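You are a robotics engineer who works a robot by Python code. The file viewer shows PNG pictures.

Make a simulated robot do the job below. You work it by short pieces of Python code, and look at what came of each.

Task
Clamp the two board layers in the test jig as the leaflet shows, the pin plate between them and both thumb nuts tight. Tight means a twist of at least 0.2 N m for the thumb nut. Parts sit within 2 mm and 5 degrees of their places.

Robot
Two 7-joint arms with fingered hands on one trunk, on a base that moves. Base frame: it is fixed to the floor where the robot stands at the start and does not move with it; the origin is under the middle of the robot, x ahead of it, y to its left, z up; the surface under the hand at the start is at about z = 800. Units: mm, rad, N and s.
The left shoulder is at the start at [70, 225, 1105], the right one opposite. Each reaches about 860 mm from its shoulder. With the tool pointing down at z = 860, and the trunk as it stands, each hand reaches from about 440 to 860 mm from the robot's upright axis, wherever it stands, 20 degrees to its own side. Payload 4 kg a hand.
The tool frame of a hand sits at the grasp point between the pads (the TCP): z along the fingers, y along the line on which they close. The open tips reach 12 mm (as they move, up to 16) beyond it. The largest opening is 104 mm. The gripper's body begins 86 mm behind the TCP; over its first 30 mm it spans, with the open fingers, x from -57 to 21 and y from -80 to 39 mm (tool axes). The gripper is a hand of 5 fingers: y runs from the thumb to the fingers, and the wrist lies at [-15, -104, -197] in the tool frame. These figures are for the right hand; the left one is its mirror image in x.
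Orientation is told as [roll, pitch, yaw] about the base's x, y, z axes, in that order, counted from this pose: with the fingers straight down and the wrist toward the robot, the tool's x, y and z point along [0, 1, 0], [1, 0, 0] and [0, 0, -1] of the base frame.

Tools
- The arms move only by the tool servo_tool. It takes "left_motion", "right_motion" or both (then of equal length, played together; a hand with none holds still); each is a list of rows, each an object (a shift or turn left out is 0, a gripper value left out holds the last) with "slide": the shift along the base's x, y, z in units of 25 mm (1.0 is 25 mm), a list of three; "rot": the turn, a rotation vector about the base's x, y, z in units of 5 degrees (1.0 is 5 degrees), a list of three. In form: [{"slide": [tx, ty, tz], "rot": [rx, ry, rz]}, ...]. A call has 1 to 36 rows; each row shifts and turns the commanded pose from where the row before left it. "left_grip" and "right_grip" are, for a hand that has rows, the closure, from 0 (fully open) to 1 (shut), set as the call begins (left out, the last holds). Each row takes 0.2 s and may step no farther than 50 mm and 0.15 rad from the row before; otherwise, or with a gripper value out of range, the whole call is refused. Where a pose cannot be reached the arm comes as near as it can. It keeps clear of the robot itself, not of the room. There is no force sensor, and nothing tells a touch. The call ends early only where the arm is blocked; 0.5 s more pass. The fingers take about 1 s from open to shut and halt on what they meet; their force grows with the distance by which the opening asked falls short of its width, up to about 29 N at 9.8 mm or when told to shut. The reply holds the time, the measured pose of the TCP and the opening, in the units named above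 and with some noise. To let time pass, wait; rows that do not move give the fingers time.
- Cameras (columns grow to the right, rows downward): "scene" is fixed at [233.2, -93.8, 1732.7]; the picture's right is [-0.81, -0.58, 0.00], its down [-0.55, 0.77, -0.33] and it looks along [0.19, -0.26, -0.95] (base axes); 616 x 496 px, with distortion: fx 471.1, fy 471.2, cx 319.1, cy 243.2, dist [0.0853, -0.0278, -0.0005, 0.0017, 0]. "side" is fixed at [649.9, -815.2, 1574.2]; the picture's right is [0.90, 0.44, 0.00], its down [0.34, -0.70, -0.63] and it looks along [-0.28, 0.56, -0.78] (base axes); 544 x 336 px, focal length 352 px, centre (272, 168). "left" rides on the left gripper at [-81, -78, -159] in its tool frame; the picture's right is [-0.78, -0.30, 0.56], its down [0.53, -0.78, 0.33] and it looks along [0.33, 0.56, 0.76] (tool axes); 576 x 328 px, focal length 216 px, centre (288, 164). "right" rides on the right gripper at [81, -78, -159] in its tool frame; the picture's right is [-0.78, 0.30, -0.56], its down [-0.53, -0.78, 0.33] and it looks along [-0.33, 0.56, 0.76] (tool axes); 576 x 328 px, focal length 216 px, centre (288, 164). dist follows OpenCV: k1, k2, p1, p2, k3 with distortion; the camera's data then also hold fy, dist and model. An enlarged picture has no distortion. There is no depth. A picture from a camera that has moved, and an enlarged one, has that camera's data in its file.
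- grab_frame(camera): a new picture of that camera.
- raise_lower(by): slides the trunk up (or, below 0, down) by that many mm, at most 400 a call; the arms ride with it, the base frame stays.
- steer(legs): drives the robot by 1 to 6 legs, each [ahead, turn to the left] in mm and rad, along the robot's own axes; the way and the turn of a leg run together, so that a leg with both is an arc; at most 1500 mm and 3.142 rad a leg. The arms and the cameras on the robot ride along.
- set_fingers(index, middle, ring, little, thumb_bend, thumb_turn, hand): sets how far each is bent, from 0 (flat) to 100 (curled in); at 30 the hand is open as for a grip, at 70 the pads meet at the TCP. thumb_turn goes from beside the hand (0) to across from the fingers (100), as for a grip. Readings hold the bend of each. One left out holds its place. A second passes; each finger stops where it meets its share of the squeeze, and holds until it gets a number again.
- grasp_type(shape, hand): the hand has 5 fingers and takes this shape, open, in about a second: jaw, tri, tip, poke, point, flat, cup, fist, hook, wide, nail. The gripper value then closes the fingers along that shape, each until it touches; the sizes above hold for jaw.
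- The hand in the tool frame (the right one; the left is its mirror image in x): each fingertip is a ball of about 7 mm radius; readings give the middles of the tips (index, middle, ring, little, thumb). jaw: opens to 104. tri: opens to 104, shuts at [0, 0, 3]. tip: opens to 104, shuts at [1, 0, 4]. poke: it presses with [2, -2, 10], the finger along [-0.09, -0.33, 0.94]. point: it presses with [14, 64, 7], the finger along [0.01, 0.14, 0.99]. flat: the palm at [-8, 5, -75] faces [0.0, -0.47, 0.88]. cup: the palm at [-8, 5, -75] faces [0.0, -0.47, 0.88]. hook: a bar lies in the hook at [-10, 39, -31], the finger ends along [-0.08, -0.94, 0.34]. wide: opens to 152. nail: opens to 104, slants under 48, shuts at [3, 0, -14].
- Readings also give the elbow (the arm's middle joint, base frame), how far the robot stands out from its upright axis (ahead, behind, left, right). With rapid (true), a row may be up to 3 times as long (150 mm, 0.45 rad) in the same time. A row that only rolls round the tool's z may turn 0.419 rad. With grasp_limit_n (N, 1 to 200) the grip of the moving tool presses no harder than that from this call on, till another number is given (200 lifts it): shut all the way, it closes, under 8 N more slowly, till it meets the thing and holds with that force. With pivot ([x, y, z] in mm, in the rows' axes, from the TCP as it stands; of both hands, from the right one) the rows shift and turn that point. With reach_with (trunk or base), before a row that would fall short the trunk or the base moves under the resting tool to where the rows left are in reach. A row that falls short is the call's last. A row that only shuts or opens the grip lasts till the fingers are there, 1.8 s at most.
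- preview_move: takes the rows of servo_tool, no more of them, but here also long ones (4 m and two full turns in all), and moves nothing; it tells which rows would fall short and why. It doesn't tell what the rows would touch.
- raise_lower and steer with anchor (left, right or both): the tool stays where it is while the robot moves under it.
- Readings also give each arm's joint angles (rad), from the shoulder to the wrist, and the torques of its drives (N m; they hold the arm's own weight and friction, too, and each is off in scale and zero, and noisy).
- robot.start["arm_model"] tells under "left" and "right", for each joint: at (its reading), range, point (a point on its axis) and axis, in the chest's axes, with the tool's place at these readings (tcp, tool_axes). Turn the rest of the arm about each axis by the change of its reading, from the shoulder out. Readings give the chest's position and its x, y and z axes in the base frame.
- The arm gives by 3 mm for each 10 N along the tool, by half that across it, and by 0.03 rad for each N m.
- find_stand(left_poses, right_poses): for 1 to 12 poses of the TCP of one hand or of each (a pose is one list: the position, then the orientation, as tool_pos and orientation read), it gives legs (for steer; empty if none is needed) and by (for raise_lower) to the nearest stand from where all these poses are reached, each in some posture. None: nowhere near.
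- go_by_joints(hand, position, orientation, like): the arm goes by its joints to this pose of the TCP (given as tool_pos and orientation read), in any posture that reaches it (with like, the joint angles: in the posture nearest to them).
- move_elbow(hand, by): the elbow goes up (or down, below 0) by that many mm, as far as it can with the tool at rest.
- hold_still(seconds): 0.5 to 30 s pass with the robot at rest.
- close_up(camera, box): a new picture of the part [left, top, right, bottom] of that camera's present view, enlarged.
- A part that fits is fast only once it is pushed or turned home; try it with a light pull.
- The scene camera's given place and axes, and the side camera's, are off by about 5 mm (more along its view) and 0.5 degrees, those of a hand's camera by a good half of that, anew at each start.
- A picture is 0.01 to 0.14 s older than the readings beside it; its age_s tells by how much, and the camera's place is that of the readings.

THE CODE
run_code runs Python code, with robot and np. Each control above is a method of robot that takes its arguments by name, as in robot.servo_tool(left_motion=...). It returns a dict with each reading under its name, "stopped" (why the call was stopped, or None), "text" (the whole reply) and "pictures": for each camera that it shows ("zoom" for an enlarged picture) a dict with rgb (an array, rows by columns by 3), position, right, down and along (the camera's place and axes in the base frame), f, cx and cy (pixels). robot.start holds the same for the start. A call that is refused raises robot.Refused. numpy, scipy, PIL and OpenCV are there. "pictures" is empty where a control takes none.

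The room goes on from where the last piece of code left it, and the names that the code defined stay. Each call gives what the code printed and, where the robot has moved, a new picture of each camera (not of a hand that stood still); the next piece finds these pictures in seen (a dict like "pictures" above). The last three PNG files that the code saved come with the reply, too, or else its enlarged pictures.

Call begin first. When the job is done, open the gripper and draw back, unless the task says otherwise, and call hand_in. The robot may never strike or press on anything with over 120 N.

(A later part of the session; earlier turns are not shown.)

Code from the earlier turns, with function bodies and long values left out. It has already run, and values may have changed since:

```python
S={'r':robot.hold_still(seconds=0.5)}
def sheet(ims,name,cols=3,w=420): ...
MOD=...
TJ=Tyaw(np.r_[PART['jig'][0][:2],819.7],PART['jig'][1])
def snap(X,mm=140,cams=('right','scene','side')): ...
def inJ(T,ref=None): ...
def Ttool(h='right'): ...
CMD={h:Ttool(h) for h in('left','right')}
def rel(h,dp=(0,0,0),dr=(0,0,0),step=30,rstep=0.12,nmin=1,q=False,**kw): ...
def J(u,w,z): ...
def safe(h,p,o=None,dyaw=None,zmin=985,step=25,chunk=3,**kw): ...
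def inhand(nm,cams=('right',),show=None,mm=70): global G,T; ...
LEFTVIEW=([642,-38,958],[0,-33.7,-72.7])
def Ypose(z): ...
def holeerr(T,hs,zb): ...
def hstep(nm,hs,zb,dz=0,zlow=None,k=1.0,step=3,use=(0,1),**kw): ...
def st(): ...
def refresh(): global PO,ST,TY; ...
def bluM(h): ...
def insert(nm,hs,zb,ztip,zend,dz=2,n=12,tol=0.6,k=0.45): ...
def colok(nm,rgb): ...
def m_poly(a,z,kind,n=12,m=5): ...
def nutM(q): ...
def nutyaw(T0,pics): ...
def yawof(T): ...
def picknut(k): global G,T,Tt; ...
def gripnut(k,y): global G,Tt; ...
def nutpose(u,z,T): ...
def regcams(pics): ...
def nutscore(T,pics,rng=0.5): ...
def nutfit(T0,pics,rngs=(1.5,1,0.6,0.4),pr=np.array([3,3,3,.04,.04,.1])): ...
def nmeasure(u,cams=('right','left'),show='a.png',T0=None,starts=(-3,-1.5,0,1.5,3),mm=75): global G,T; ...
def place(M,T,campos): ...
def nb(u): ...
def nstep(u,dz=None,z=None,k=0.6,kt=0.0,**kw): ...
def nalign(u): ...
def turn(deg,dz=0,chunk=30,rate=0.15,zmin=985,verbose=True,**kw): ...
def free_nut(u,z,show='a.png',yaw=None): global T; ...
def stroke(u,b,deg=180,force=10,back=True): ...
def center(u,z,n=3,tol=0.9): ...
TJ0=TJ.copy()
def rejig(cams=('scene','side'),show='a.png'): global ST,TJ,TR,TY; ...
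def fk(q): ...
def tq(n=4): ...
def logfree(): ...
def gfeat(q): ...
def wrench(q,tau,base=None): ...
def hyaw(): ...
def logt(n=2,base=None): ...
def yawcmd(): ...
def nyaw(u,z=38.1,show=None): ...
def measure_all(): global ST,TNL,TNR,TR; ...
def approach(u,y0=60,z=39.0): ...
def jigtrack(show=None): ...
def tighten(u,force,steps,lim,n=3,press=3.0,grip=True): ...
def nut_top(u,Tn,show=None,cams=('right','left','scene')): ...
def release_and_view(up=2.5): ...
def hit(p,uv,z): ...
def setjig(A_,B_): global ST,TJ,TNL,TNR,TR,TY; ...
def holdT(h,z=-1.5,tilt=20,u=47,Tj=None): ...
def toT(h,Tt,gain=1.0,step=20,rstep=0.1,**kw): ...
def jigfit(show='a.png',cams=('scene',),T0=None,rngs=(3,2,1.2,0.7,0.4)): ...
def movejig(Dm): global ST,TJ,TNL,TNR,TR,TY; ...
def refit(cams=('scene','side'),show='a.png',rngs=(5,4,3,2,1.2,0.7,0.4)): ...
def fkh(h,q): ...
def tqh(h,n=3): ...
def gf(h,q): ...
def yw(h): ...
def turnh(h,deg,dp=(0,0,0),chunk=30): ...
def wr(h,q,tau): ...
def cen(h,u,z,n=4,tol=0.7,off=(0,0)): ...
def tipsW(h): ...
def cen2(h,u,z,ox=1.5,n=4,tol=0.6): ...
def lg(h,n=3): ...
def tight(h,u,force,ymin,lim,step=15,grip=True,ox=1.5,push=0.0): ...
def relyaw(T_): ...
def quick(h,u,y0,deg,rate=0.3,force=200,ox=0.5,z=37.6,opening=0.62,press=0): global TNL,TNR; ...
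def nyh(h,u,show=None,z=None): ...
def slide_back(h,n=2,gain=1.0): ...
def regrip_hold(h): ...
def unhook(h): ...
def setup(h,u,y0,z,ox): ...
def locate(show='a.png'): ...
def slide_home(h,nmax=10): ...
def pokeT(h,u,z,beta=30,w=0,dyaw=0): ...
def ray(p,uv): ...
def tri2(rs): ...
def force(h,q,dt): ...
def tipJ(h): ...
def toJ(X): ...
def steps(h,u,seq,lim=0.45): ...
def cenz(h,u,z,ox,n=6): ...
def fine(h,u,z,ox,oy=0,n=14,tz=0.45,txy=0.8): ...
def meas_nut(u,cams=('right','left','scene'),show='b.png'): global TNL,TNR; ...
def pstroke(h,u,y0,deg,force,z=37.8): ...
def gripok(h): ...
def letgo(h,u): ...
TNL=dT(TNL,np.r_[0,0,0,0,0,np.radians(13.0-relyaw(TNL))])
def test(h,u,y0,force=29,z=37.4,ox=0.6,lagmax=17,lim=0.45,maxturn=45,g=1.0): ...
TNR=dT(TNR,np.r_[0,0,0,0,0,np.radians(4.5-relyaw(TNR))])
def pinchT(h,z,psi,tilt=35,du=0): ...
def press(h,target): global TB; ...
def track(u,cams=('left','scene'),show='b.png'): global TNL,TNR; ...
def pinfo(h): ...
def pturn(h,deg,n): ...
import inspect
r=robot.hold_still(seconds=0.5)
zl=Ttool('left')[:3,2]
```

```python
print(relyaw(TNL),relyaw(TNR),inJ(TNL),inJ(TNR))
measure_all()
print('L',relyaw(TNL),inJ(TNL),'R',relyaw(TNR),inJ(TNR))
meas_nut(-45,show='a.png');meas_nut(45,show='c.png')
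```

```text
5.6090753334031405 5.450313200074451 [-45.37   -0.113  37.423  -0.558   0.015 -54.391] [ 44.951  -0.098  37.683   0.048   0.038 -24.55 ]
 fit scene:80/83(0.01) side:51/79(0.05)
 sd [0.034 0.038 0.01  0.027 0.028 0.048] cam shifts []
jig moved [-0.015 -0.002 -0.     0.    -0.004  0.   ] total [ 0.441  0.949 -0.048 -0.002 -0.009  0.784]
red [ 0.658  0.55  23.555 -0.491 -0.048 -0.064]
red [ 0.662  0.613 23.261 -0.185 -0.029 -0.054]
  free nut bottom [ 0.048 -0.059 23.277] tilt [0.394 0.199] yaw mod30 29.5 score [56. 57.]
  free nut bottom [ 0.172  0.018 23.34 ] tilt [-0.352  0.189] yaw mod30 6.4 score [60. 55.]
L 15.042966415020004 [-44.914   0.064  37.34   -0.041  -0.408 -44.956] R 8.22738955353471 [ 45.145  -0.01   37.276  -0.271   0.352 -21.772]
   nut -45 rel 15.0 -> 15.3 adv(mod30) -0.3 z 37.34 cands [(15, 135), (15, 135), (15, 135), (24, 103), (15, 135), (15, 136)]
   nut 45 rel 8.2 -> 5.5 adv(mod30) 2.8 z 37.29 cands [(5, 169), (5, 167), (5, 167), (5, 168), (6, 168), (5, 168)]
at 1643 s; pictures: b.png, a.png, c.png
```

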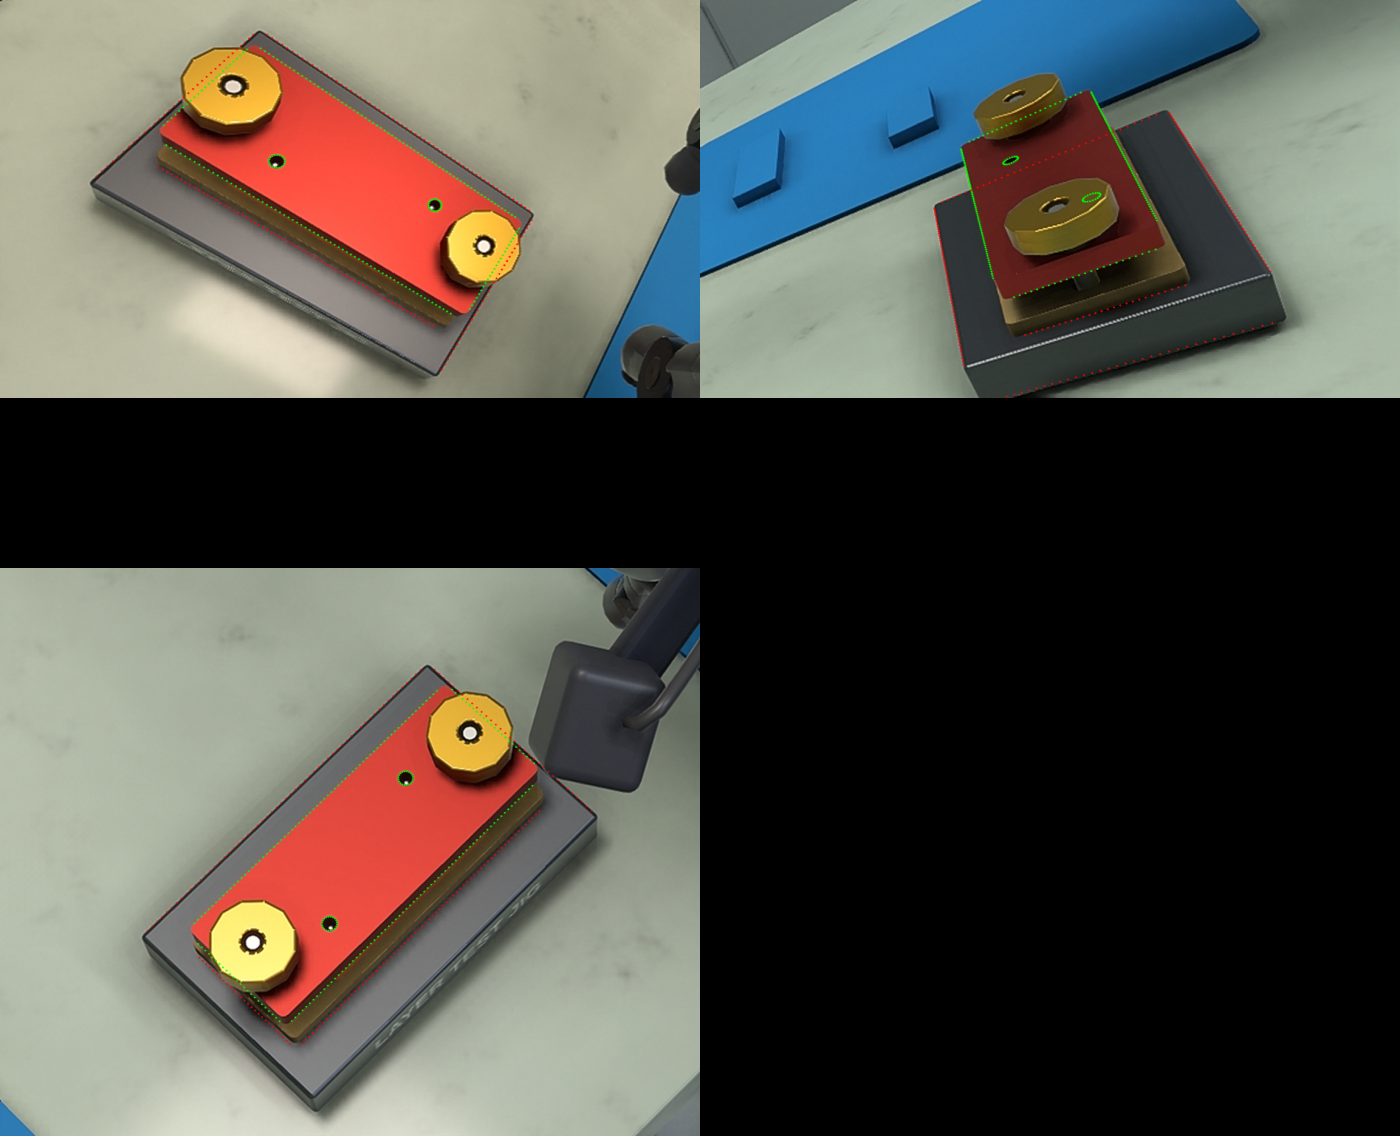

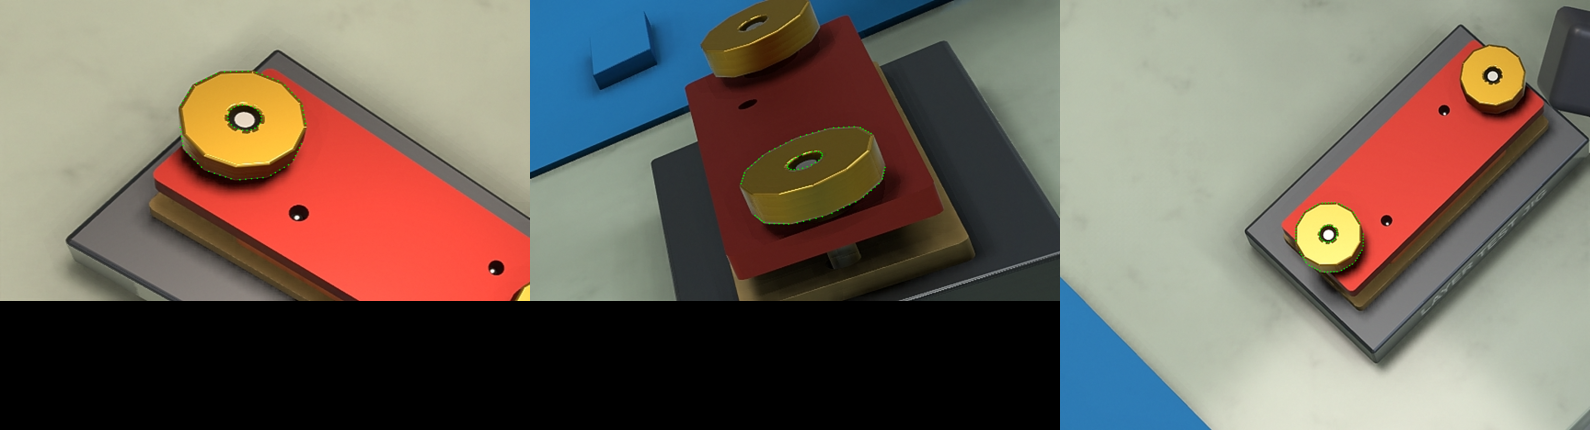

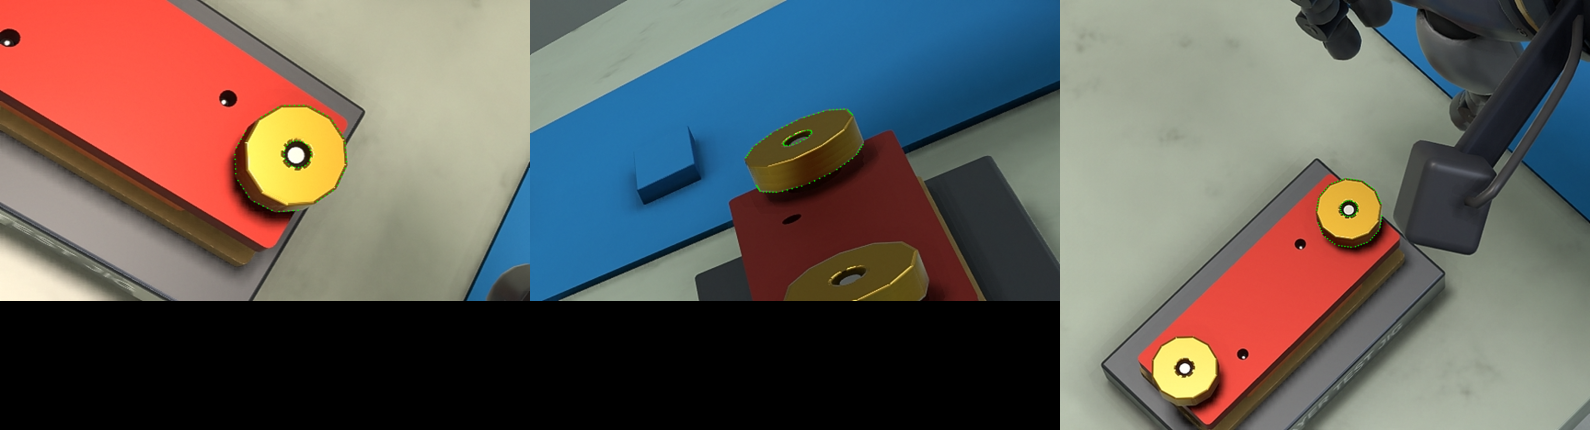

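```python
print(yawof(TNR)%30,yawof(TNL)%30)
y0=(yawof(TNR)%30)-2
if y0>5: y0-=30
print(y0)
adv=test('right',45,y0,force=28,z=37.4,ox=0.6,lagmax=15)
print(adv,inJ(TJ,TJ0))
```

```text
26.78115829611101 6.657487127732452
-5.218841703888991
right [454.8, -361.3, 890.8] [ 0.11 -0.11 -4.93] w 39.0 q [1.033, 1.532, -1.093, 2.246, 1.014, -1.107, 0.927] stop None t 1646.2
  elbows [[99, -554, 1100]]
right [457.4, -350.6, 877.5] [-0.11  0.34 -5.5 ] w 39.0 q [1.014, 1.487, -1.107, 2.251, 0.956, -1.133, 0.981] stop None t 1647.0
  elbows [[113, -550, 1087]]
   fine 2 [ 0.3  0.3 -1. ]
   fine 4 [ 0.6 -0.6 -0.3]
   right yaw -5.5 nut in tool [-1.3  0.6  4.4] F [-0.2 -0. ] Mz [ 0.01  0.01 -0.  ] w 39.0 tips [9.1, 27.1, 4.0] [-8.7, 26.8, 3.7] [0.5, -28.5, 3.2]
   right yaw -5.5 nut in tool [0.7 0.  2. ] F [-0.4  0.4] Mz [-0.01 -0.06] w 15.2 tips [8.8, 13.7, 4.0] [-7.7, 13.2, 3.6] [-0.1, -16.5, 2.5]
   lag0 2.3
   right yaw -11.4 nut in tool [ 0.7 -0.1  1.9] F [ 0.3 -0.2] Mz [-0.13 -0.06 -0.17 -0.13] w 15.0 tips [8.4, 15.0, 4.1] [-8.7, 13.8, 4.5] [-1.1, -17.3, 1.8]
      jig step [ 0.03  0.   -0.01] total [0.47 0.95 0.77] red vs pred [-0.09  0.01  0.02]
      nut rel 4.7 (stored 5.5) minus hand 7.4 cands [(5, 106), (4, 105), (3, 99), (21, 78), (7, 101), (5, 106)]
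   => Mz -0.127 nut advance 0.8 lag 7.4
   right yaw -17.6 nut in tool [ 0.7 -0.5  2.1] F [ 2.  -3.8] Mz [-0.06 -0.03 -0.04 -0.06] w 0.1 tips [9.8, 8.3, 5.1] [-9.5, -5.1, -2.2] [13.3, 3.9, -2.5]
   sliding
   right yaw -17.9 nut in tool [-5.2 -0.4  5.1] F [-9.7 -6.2] Mz [0.21 0.29] w 40.9 tips [8.6, 25.9, 3.8] [-9.6, 26.9, 4.1] [-0.1, -32.0, 4.6]
0.7798478451964854 [ 0.473  0.952 -0.045 -0.001 -0.008  0.771]
at 1670 s; pictures: scene, right, side, b.png
```

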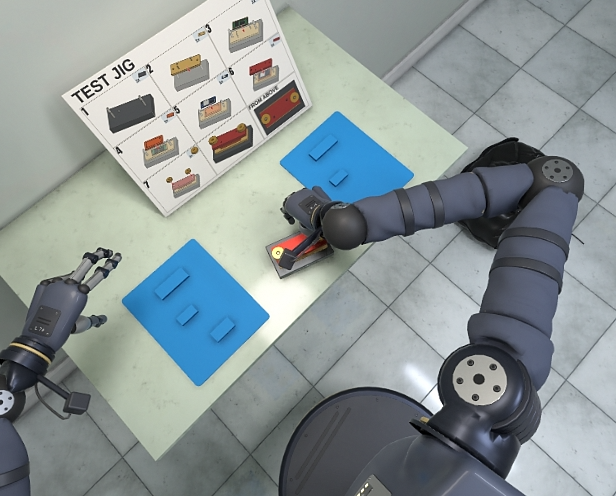

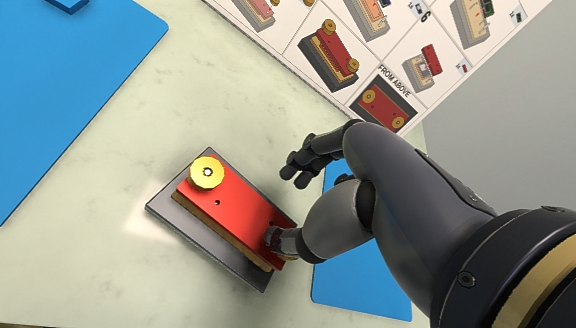

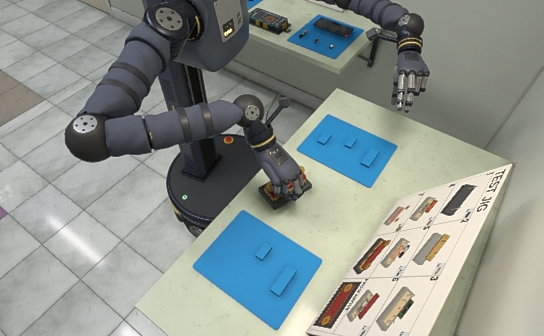

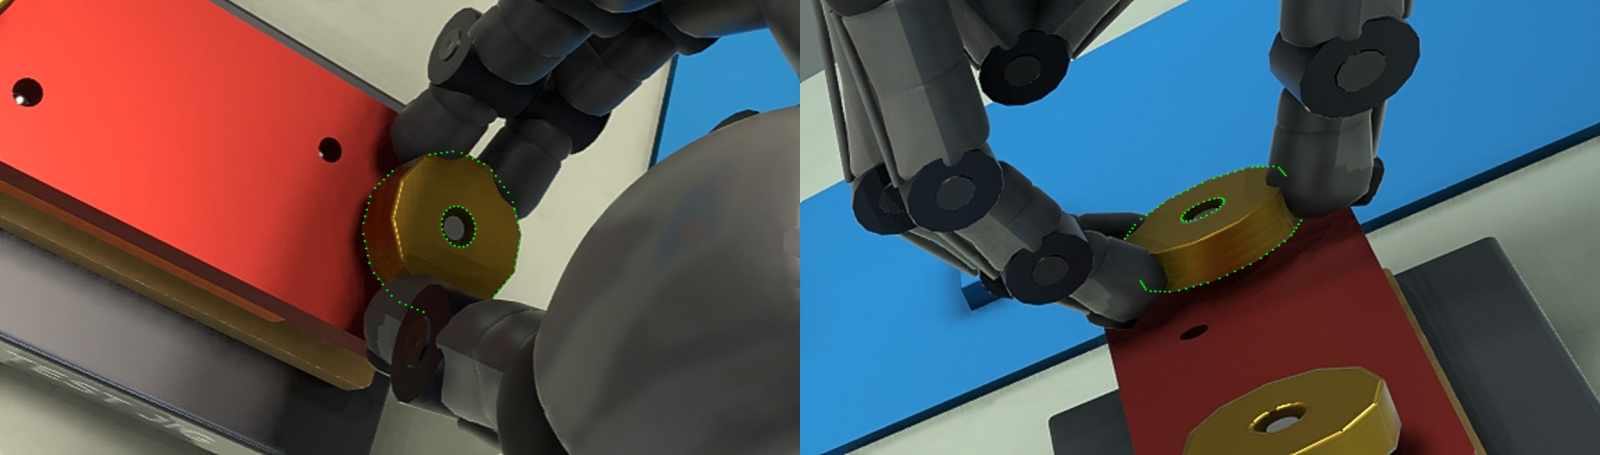

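```python
lg('right',3)
pics=snap(J(30,-10,30),130,('right','left','scene','side'))
sheet([p['rgb'] for p in pics],'a.png',cols=2,w=780)
```

```text
   right yaw -17.7 nut in tool [-5.3  2.4  6.1] F [-9.5 -1.8] Mz [0.29 0.36 0.3 ] w 40.2 tips [8.6, 25.9, 3.8] [-9.6, 26.9, 4.1] [-0.3, -27.8, 1.9]
at 1676 s; pictures: scene, side, a.png
```

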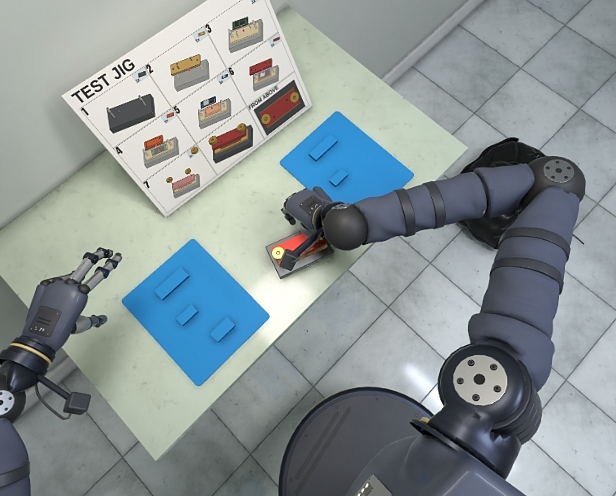

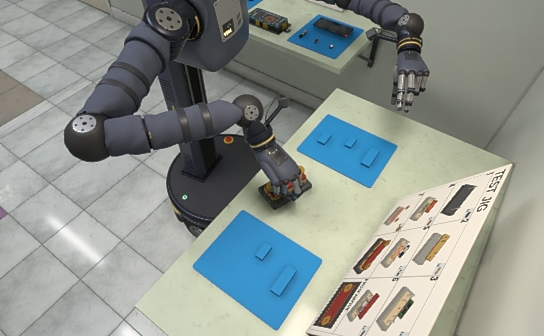

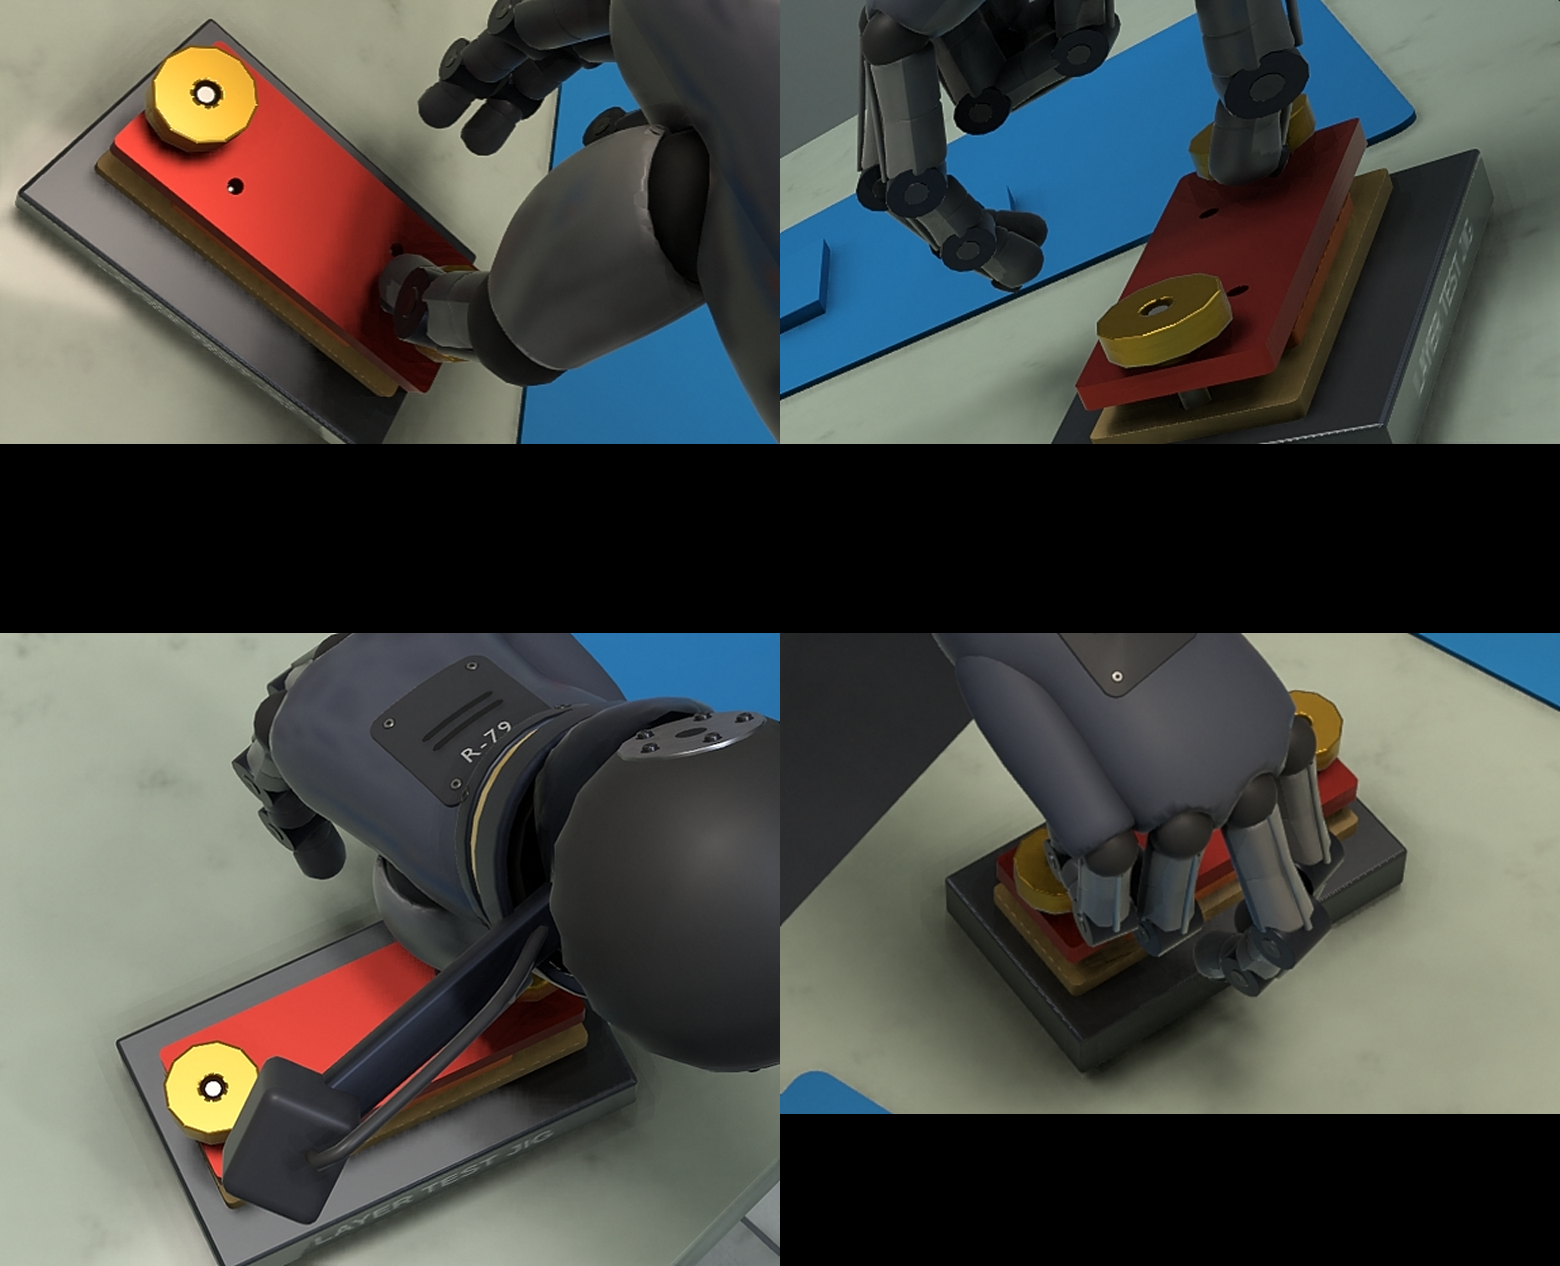

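```python
T_=Ttool('right')
rel('right',T_[:3,0]*8+T_[:3,1]*2+[0,0,1],step=3);lg('right',3)
rel('right',[0,0,22],step=6);lg('right',3)
safe('right',J(85,0,110),[0,0,-5])
print(locate(), inJ(TJ,TJ0))
```

```text
right [458.7, -341.9, 857.7] [ -0.23   0.17 -17.59] w 39.1 q [0.995, 1.391, -1.154, 2.269, 0.787, -1.293, 1.272] stop None t 1678.9
   meas-cmd [ 2.319  0.981 24.918] [-0.706 -0.826 -0.05 ]
   right yaw -17.4 nut in tool [-8.4  0.9  4.9] F [-0.7  0.3] Mz [0.17 0.09 0.01] w 38.7 tips [8.6, 25.9, 3.8] [-9.6, 26.9, 4.1] [0.1, -28.0, 2.5]
right [459.8, -341.6, 879.3] [ -0.23  -0.06 -17.36] w 38.7 q [1.033, 1.396, -1.115, 2.278, 0.848, -1.335, 1.239] stop None t 1681.6
   meas-cmd [ 3.419  1.281 24.518] [-0.773 -1.046  0.179]
   right yaw -17.4 nut in tool [-9.2  0.  25.9] F [-0.1 -0. ] Mz [ 0.04 -0.07 -0.02] w 38.7 tips [8.6, 25.9, 3.8] [-9.6, 26.9, 4.1] [0.1, -28.0, 2.5]
right [452.8, -390.0, 929.6] [ 0.06  0.11 -5.04] w 38.6 q [1.103, 1.604, -1.03, 2.201, 1.192, -1.134, 0.777] stop None t 1684.8
  elbows [[78, -560, 1112]]
stud distance 89.72203197015212
      jig step [0.23 0.07 0.17] total [ 11.04 -14.96 -19.61] red vs pred [-0.14 -0.    0.07]
[ 0.231  0.07  -0.001 -0.004 -0.007  0.17 ] [ 11.041 -14.96   -0.046  -0.006  -0.007 -19.615]
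at 1687 s; pictures: scene, right, side, a.png
```

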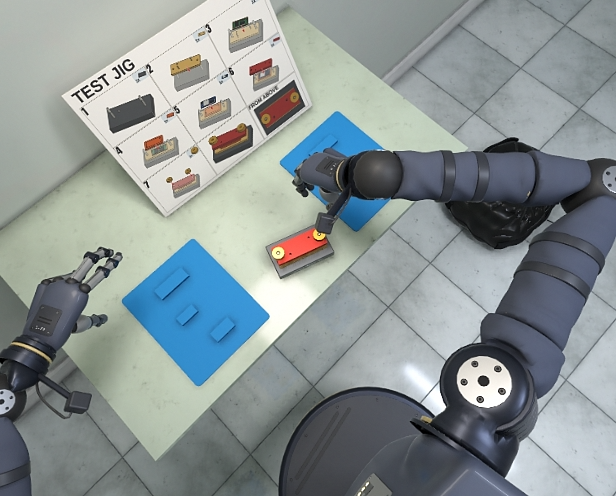

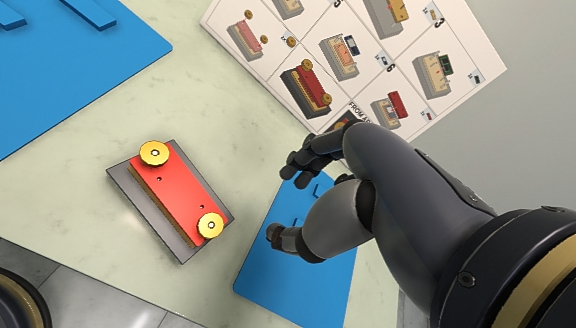

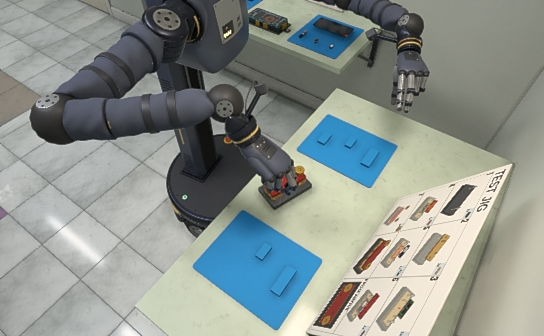

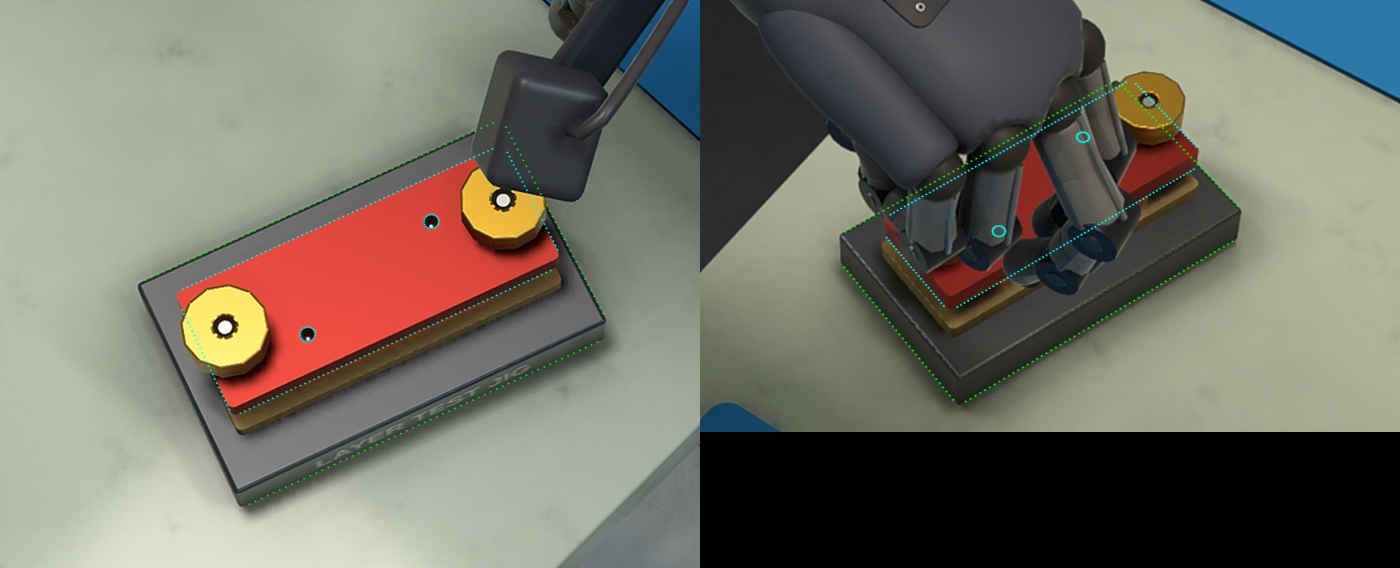

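```python
meas_nut(-45,show='a.png');meas_nut(45,show='c.png')
for h in ('right','left'):
    Tt=holdT(h,z=0,u=46);print(h,Tt[:3,3],Tt[:3,:3].round(2))
print(MOD['jig'] if len(str(MOD['jig']))<1500 else str(MOD['jig'])[:1500])
print(TJ0)
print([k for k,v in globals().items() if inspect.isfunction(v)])
```

```text
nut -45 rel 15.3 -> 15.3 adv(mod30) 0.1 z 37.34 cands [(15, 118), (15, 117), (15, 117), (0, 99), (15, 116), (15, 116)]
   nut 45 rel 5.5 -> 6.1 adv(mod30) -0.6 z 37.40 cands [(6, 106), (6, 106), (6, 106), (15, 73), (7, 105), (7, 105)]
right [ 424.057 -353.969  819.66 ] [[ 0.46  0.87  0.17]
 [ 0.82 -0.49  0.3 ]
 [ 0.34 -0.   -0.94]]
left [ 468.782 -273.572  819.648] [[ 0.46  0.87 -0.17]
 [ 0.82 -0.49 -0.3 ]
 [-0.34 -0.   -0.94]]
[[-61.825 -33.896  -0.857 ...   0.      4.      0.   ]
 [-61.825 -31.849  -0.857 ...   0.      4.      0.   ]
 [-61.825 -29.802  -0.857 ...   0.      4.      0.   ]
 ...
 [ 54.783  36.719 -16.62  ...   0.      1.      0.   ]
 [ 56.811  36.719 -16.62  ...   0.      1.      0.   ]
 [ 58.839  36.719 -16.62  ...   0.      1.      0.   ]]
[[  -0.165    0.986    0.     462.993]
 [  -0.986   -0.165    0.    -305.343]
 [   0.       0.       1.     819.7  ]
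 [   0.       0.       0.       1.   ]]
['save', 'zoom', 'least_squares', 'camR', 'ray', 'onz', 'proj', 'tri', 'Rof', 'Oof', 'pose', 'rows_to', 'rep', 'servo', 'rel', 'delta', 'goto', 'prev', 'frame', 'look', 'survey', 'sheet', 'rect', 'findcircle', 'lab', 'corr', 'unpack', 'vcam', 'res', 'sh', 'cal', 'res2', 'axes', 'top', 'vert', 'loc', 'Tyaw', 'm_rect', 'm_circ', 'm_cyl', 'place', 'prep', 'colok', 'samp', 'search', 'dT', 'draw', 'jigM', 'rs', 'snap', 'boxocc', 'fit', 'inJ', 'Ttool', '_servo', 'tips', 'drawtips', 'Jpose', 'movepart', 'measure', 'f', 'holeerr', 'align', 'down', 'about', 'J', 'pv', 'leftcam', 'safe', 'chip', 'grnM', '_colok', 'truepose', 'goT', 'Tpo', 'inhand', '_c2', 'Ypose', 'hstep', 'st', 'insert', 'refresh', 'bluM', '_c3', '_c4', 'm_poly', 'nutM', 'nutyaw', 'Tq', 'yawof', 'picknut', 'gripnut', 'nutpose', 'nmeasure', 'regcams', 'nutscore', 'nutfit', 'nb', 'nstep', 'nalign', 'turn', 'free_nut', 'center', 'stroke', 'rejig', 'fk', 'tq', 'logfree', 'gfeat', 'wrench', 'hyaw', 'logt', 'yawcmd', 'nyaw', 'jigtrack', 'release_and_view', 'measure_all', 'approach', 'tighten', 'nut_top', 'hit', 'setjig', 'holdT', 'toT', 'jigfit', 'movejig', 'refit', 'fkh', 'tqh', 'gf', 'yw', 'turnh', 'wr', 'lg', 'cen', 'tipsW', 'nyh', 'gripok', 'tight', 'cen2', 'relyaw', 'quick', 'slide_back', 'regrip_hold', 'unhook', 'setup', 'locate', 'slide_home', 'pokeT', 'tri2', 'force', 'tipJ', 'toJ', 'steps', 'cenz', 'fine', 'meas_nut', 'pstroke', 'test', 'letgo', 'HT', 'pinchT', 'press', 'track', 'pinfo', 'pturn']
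at 1694 s; pictures: a.png, c.png
```

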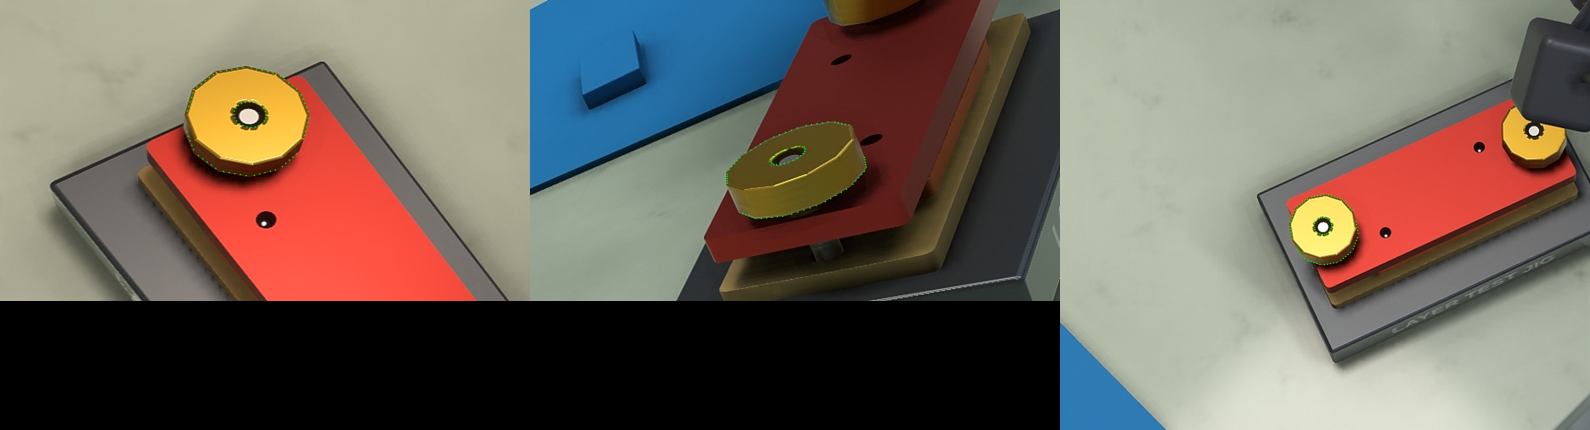

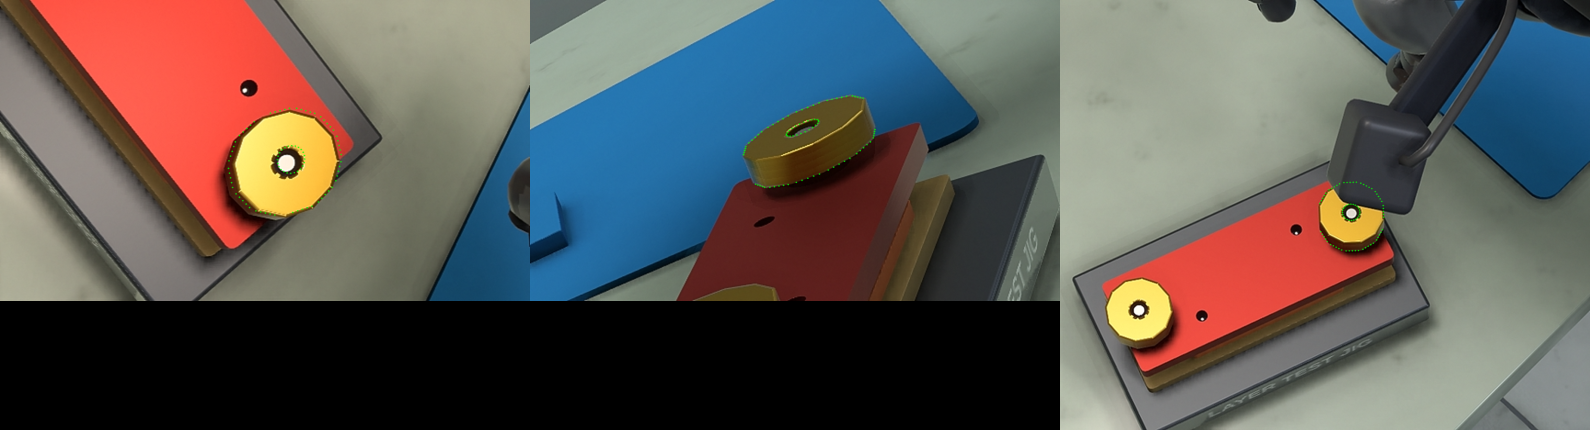

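```python
h='right'
rel(h,q=True,right_grip=0.06,grasp_limit_n=200,nmin=3)
Tt=holdT(h,z=75,u=62);safe(h,Tt[:3,3],Tt[:3,:3])
Tt=holdT(h,z=40,u=54);toT(h,Tt,step=12)
Tt=holdT(h,z=14,u=48);Tt[:3,3]+=TJ[:3,1]*-1.0;toT(h,Tt,step=8)
print(S['r']['right_fingertips'],S['r']['right_shape'])
print([inJ(Tpo_) if False else None for Tpo_ in []])
T_=Ttool(h);print([(np.linalg.inv(TJ)@T_@np.r_[f,1])[:3].round(1) for f in S['r']['right_fingertips']])
pics=snap(J(30,0,10),150,('right','left','scene','side'))
sheet([p['rgb'] for p in pics],'a.png',cols=2,w=700)
```

```text
right [416.9, -366.8, 893.8] [ 19.82  -0.17 -29.22] w 96.2 q [1.031, 1.789, -1.203, 2.395, 0.93, -0.887, 1.525] stop None t 1700.3
  elbows [[55, -555, 1124], [29, -550, 1132]]
   right err uwz [ 0.1  1.1 -1.2] rot [ 0.3  0.2 -0. ] elbow [  46. -554. 1123.] w 96.2 stop None
   right err uwz [1.  1.1 0.1] rot [-0.2 -0.   0.2] elbow [  58. -554. 1114.] w 96.2 stop None
[[8.2, 55.8, 3.9], [-8.9, 55.3, 4.3], [-25.8, -7.2, -55.0], [-37.4, -8.1, -61.6], [0.3, -57.6, 2.5]] tri
[]
[array([39.8, 55.9, 13.4]), array([55.7, 55.4,  7.2]), array([91.9, -7.1, 57.1]), array([105.1,  -8. ,  59.4]), array([ 48. , -57.5,  11.8])]
at 1706 s; pictures: scene, right, side, a.png
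```

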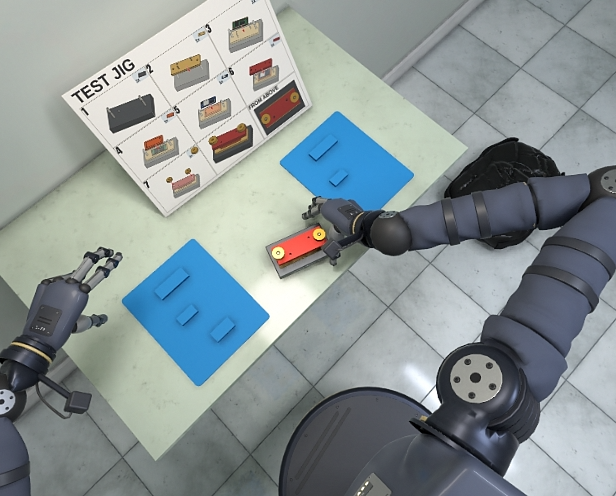

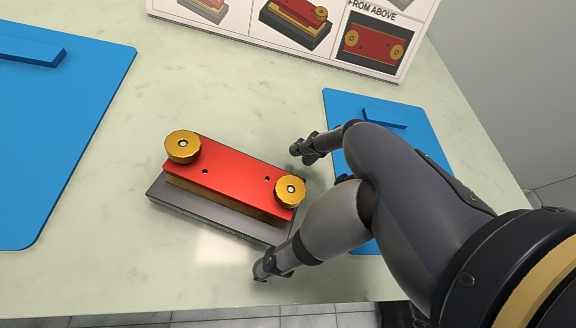

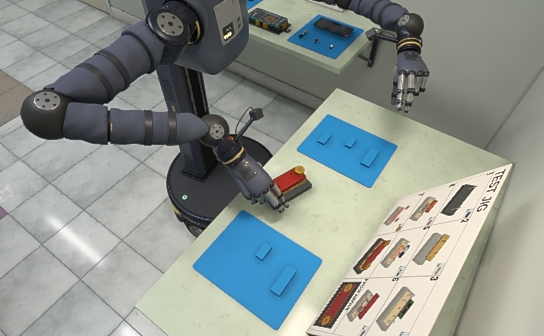

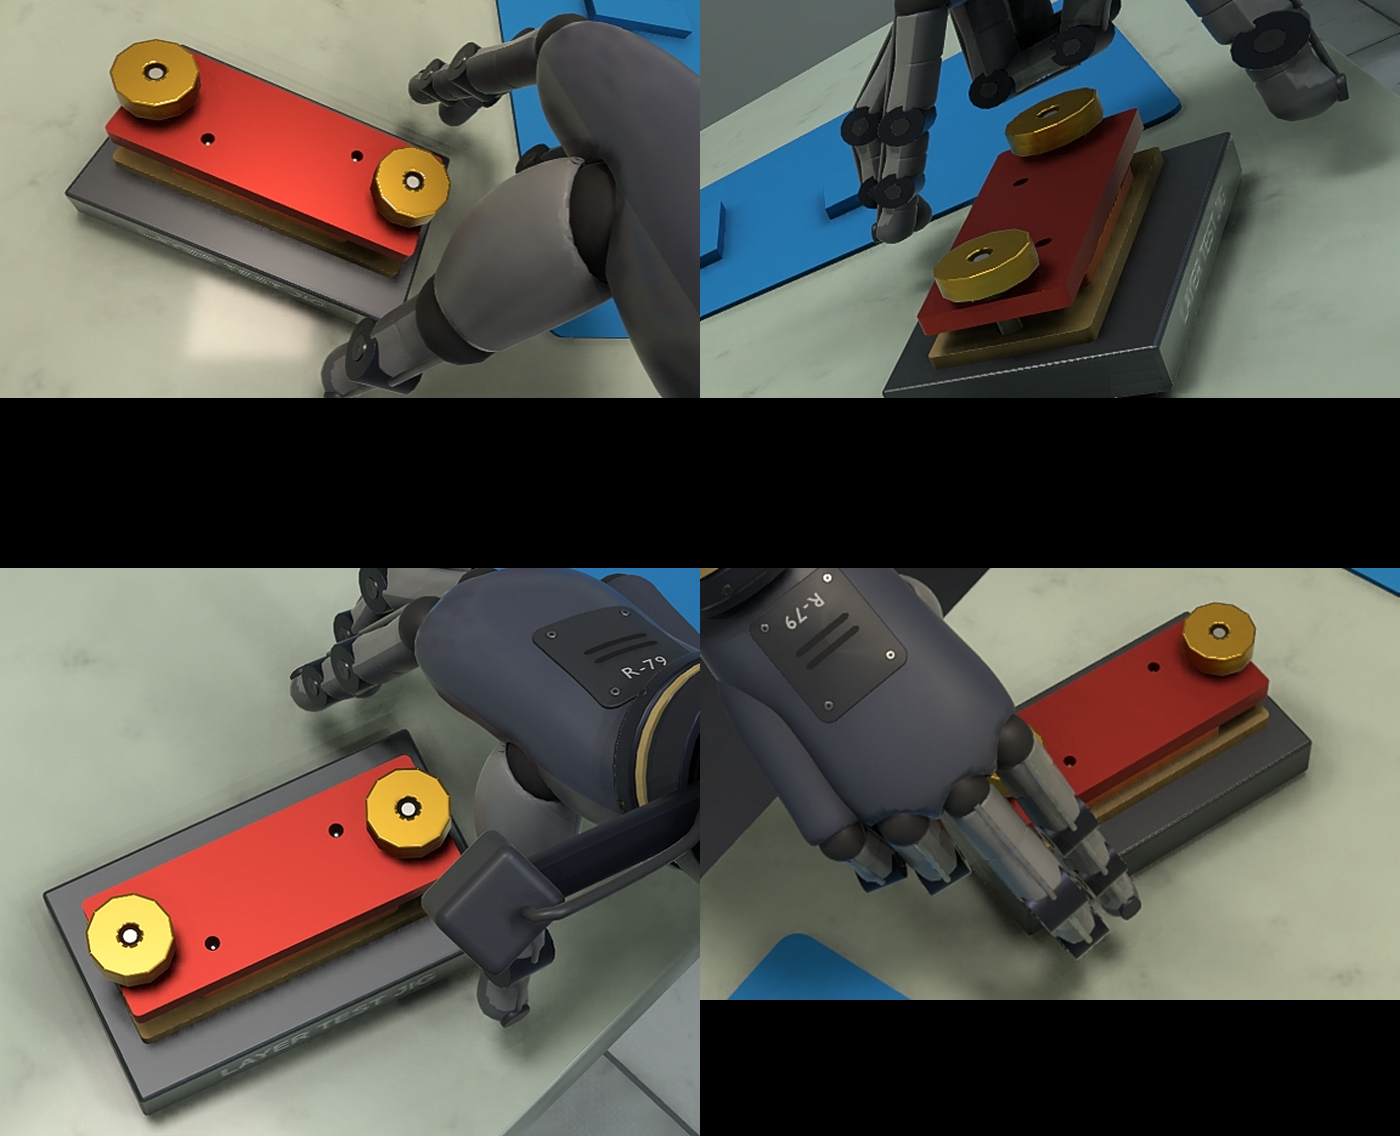

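```python
refit(show=None)
Tt=holdT(h,z=-1.0,u=46);Tt[:3,3]+=TJ[:3,1]*-1.0
for g in (0.7,0.6,0.5,0.5): toT(h,Tt,gain=g,step=3)
r=rel(h,q=True,grasp_limit_n=26,right_grip=1.0);S['r']=r=robot.hold_still(seconds=1)
print(r[h+'_width'],r[h+'_fingertips'],r[h+'_bend'])
T_=Ttool(h);print([(np.linalg.inv(TJ)@T_@np.r_[f,1])[:3].round(1) for f in S['r']['right_fingertips']])
refit()
```

```text
jig step [-0.06 -0.03  0.01] total [ 10.98 -14.96 -19.6 ] red vs pred [-0.04 -0.03  0.08]
   right err uwz [1.2 0.8 5. ] rot [-0.3  0.   0.1] elbow [  64. -553. 1113.] w 96.2 stop None
   right err uwz [ 1.  -1.2  0.7] rot [ 0.4 -0.1  0. ] elbow [  63. -554. 1111.] w 96.2 stop None
   right err uwz [ 0.7 -1.1  0.9] rot [ 0.3 -0.1 -0. ] elbow [  63. -554. 1111.] w 96.2 stop None
   right err uwz [-1.9  0.2  0.3] rot [ 0.3 -0.1 -0. ] elbow [  65. -555. 1110.] w 96.2 stop None
67.3 [[9.2, 41.5, 4.1], [-7.6, 42.0, 4.0], [-24.2, -4.9, -64.8], [-36.8, -5.0, -69.6], [0.1, -40.6, 2.7]] [43.0, 43.0, 100.0, 100.0, 46.0, 99.0]
[array([34.4, 41.1, -1.2]), array([50.2, 41.6, -7. ]), array([89.5, -5.2, 52. ]), array([103. ,  -5.3,  52.1]), array([ 43.3, -41. ,  -2.9])]
      jig step [-0.05  0.    0.01] total [ 10.93 -14.95 -19.6 ] red vs pred [0.01 0.01 0.07]
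at 1718 s; pictures: scene, right, side, a.png
```

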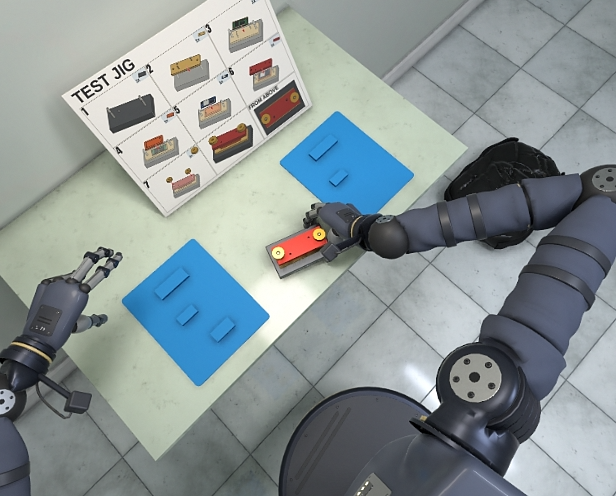

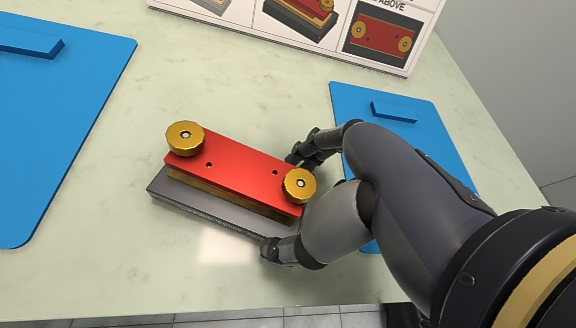

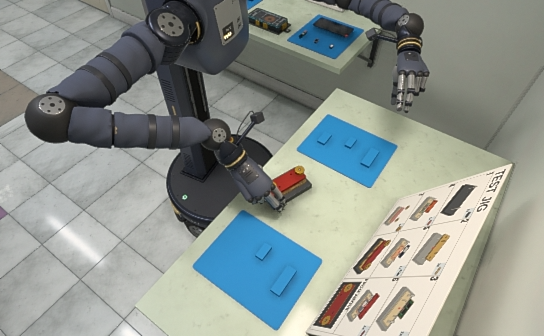

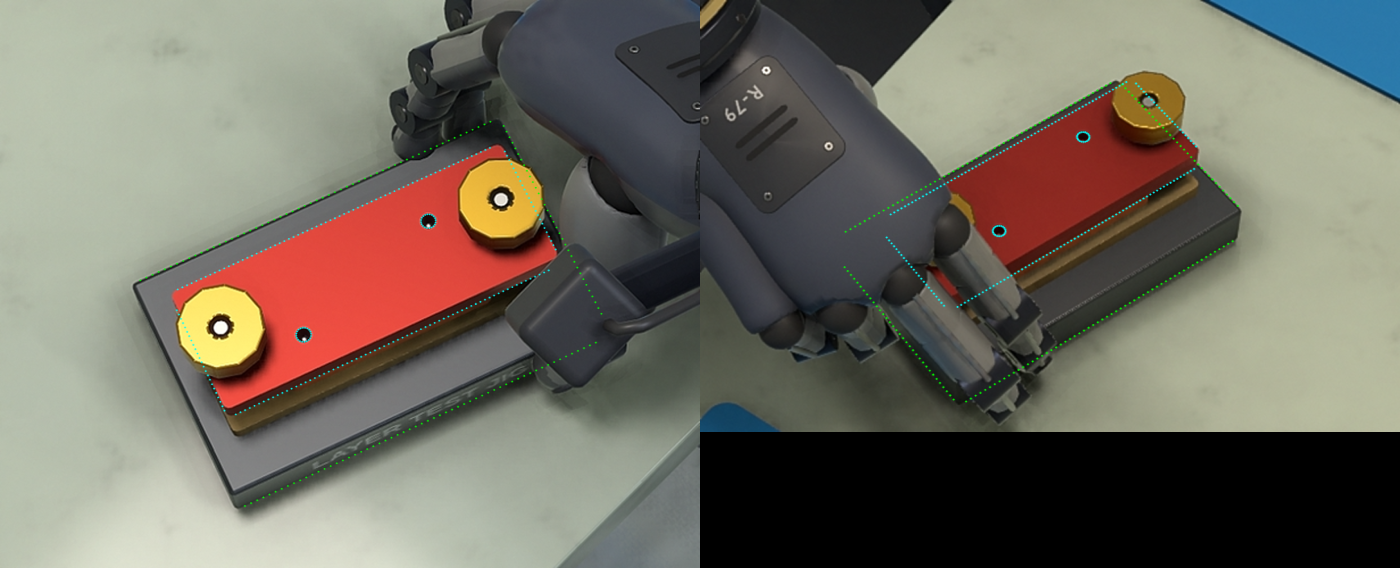

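```python
slide_home('right',nmax=12)
refit()
print(inJ(TJ,TJ0))
```

```text
jig step [ 0.03 -0.01 -0.01] total [ 10.96 -14.96 -19.6 ] red vs pred [-0.03  0.01  0.08]
      hand in jig [45.7  1.   0.2  1.6] 66.7
      jig step [-0.27  0.47  1.17] total [ 10.87 -14.43 -18.44] red vs pred [-0.04 -0.    0.06]
      hand in jig [45.   2.1  0.1  1.8] 65.2
      jig step [-0.45  0.72  1.79] total [ 10.66 -13.6  -16.64] red vs pred [-0.07 -0.    0.06]
      hand in jig [42.4  1.7 -0.9  0.8] 64.6
      jig step [-0.59  0.74  1.72] total [ 10.31 -12.73 -14.92] red vs pred [-0.08  0.01  0.07]
      hand in jig [43.8  0.9 -0.9  0.5] 64.6
      jig step [-0.79  0.66  1.44] total [  9.72 -11.89 -13.48] red vs pred [-0.09 -0.02  0.08]
      hand in jig [44.4  1.9  0.5  1.2] 64.8
      jig step [-0.64  0.63  1.06] total [  9.25 -11.13 -12.42] red vs pred [-0.05 -0.02  0.08]
      hand in jig [42.9  1.8  1.   1.5] 64.4
      jig step [-1.46  1.26  1.82] total [  8.09  -9.58 -10.6 ] red vs pred [0.   0.   0.08]
      hand in jig [42.8  2.3  0.4  1.8] 64.4
      jig step [-1.06  1.02  1.41] total [ 7.24 -8.38 -9.19] red vs pred [-0.09 -0.02  0.08]
      hand in jig [42.6  2.5 -0.5  1.6] 64.4
      jig step [-1.29  0.91  1.35] total [ 6.11 -7.28 -7.84] red vs pred [ 0.01 -0.05  0.14]
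      hand in jig [44.1  1.1 -0.8  1.9] 64.4
      jig step [-1.24  1.08  1.63] total [ 5.03 -6.04 -6.21] red vs pred [ 0.04 -0.05  0.1 ]
      hand in jig [42.5  1.2 -0.2  1.5] 64.3
      jig step [-1.12  1.13  1.65] total [ 4.04 -4.79 -4.56] red vs pred [ 0.05 -0.03  0.09]
      hand in jig [42.4  1.6  0.1  1.2] 64.4
      jig step [-1.    1.27  1.4 ] total [ 3.14 -3.44 -3.16] red vs pred [-0.01 -0.05  0.12]
      hand in jig [41.9  2.5 -0.2  1.9] 64.4
      jig step [-0.02  0.01  0.01] total [ 3.12 -3.43 -3.15] red vs pred [ 0.02 -0.06  0.12]
[ 3.121 -3.429 -0.011 -0.083 -0.002 -3.147]
at 1753 s; pictures: scene, right, side, a.png
```

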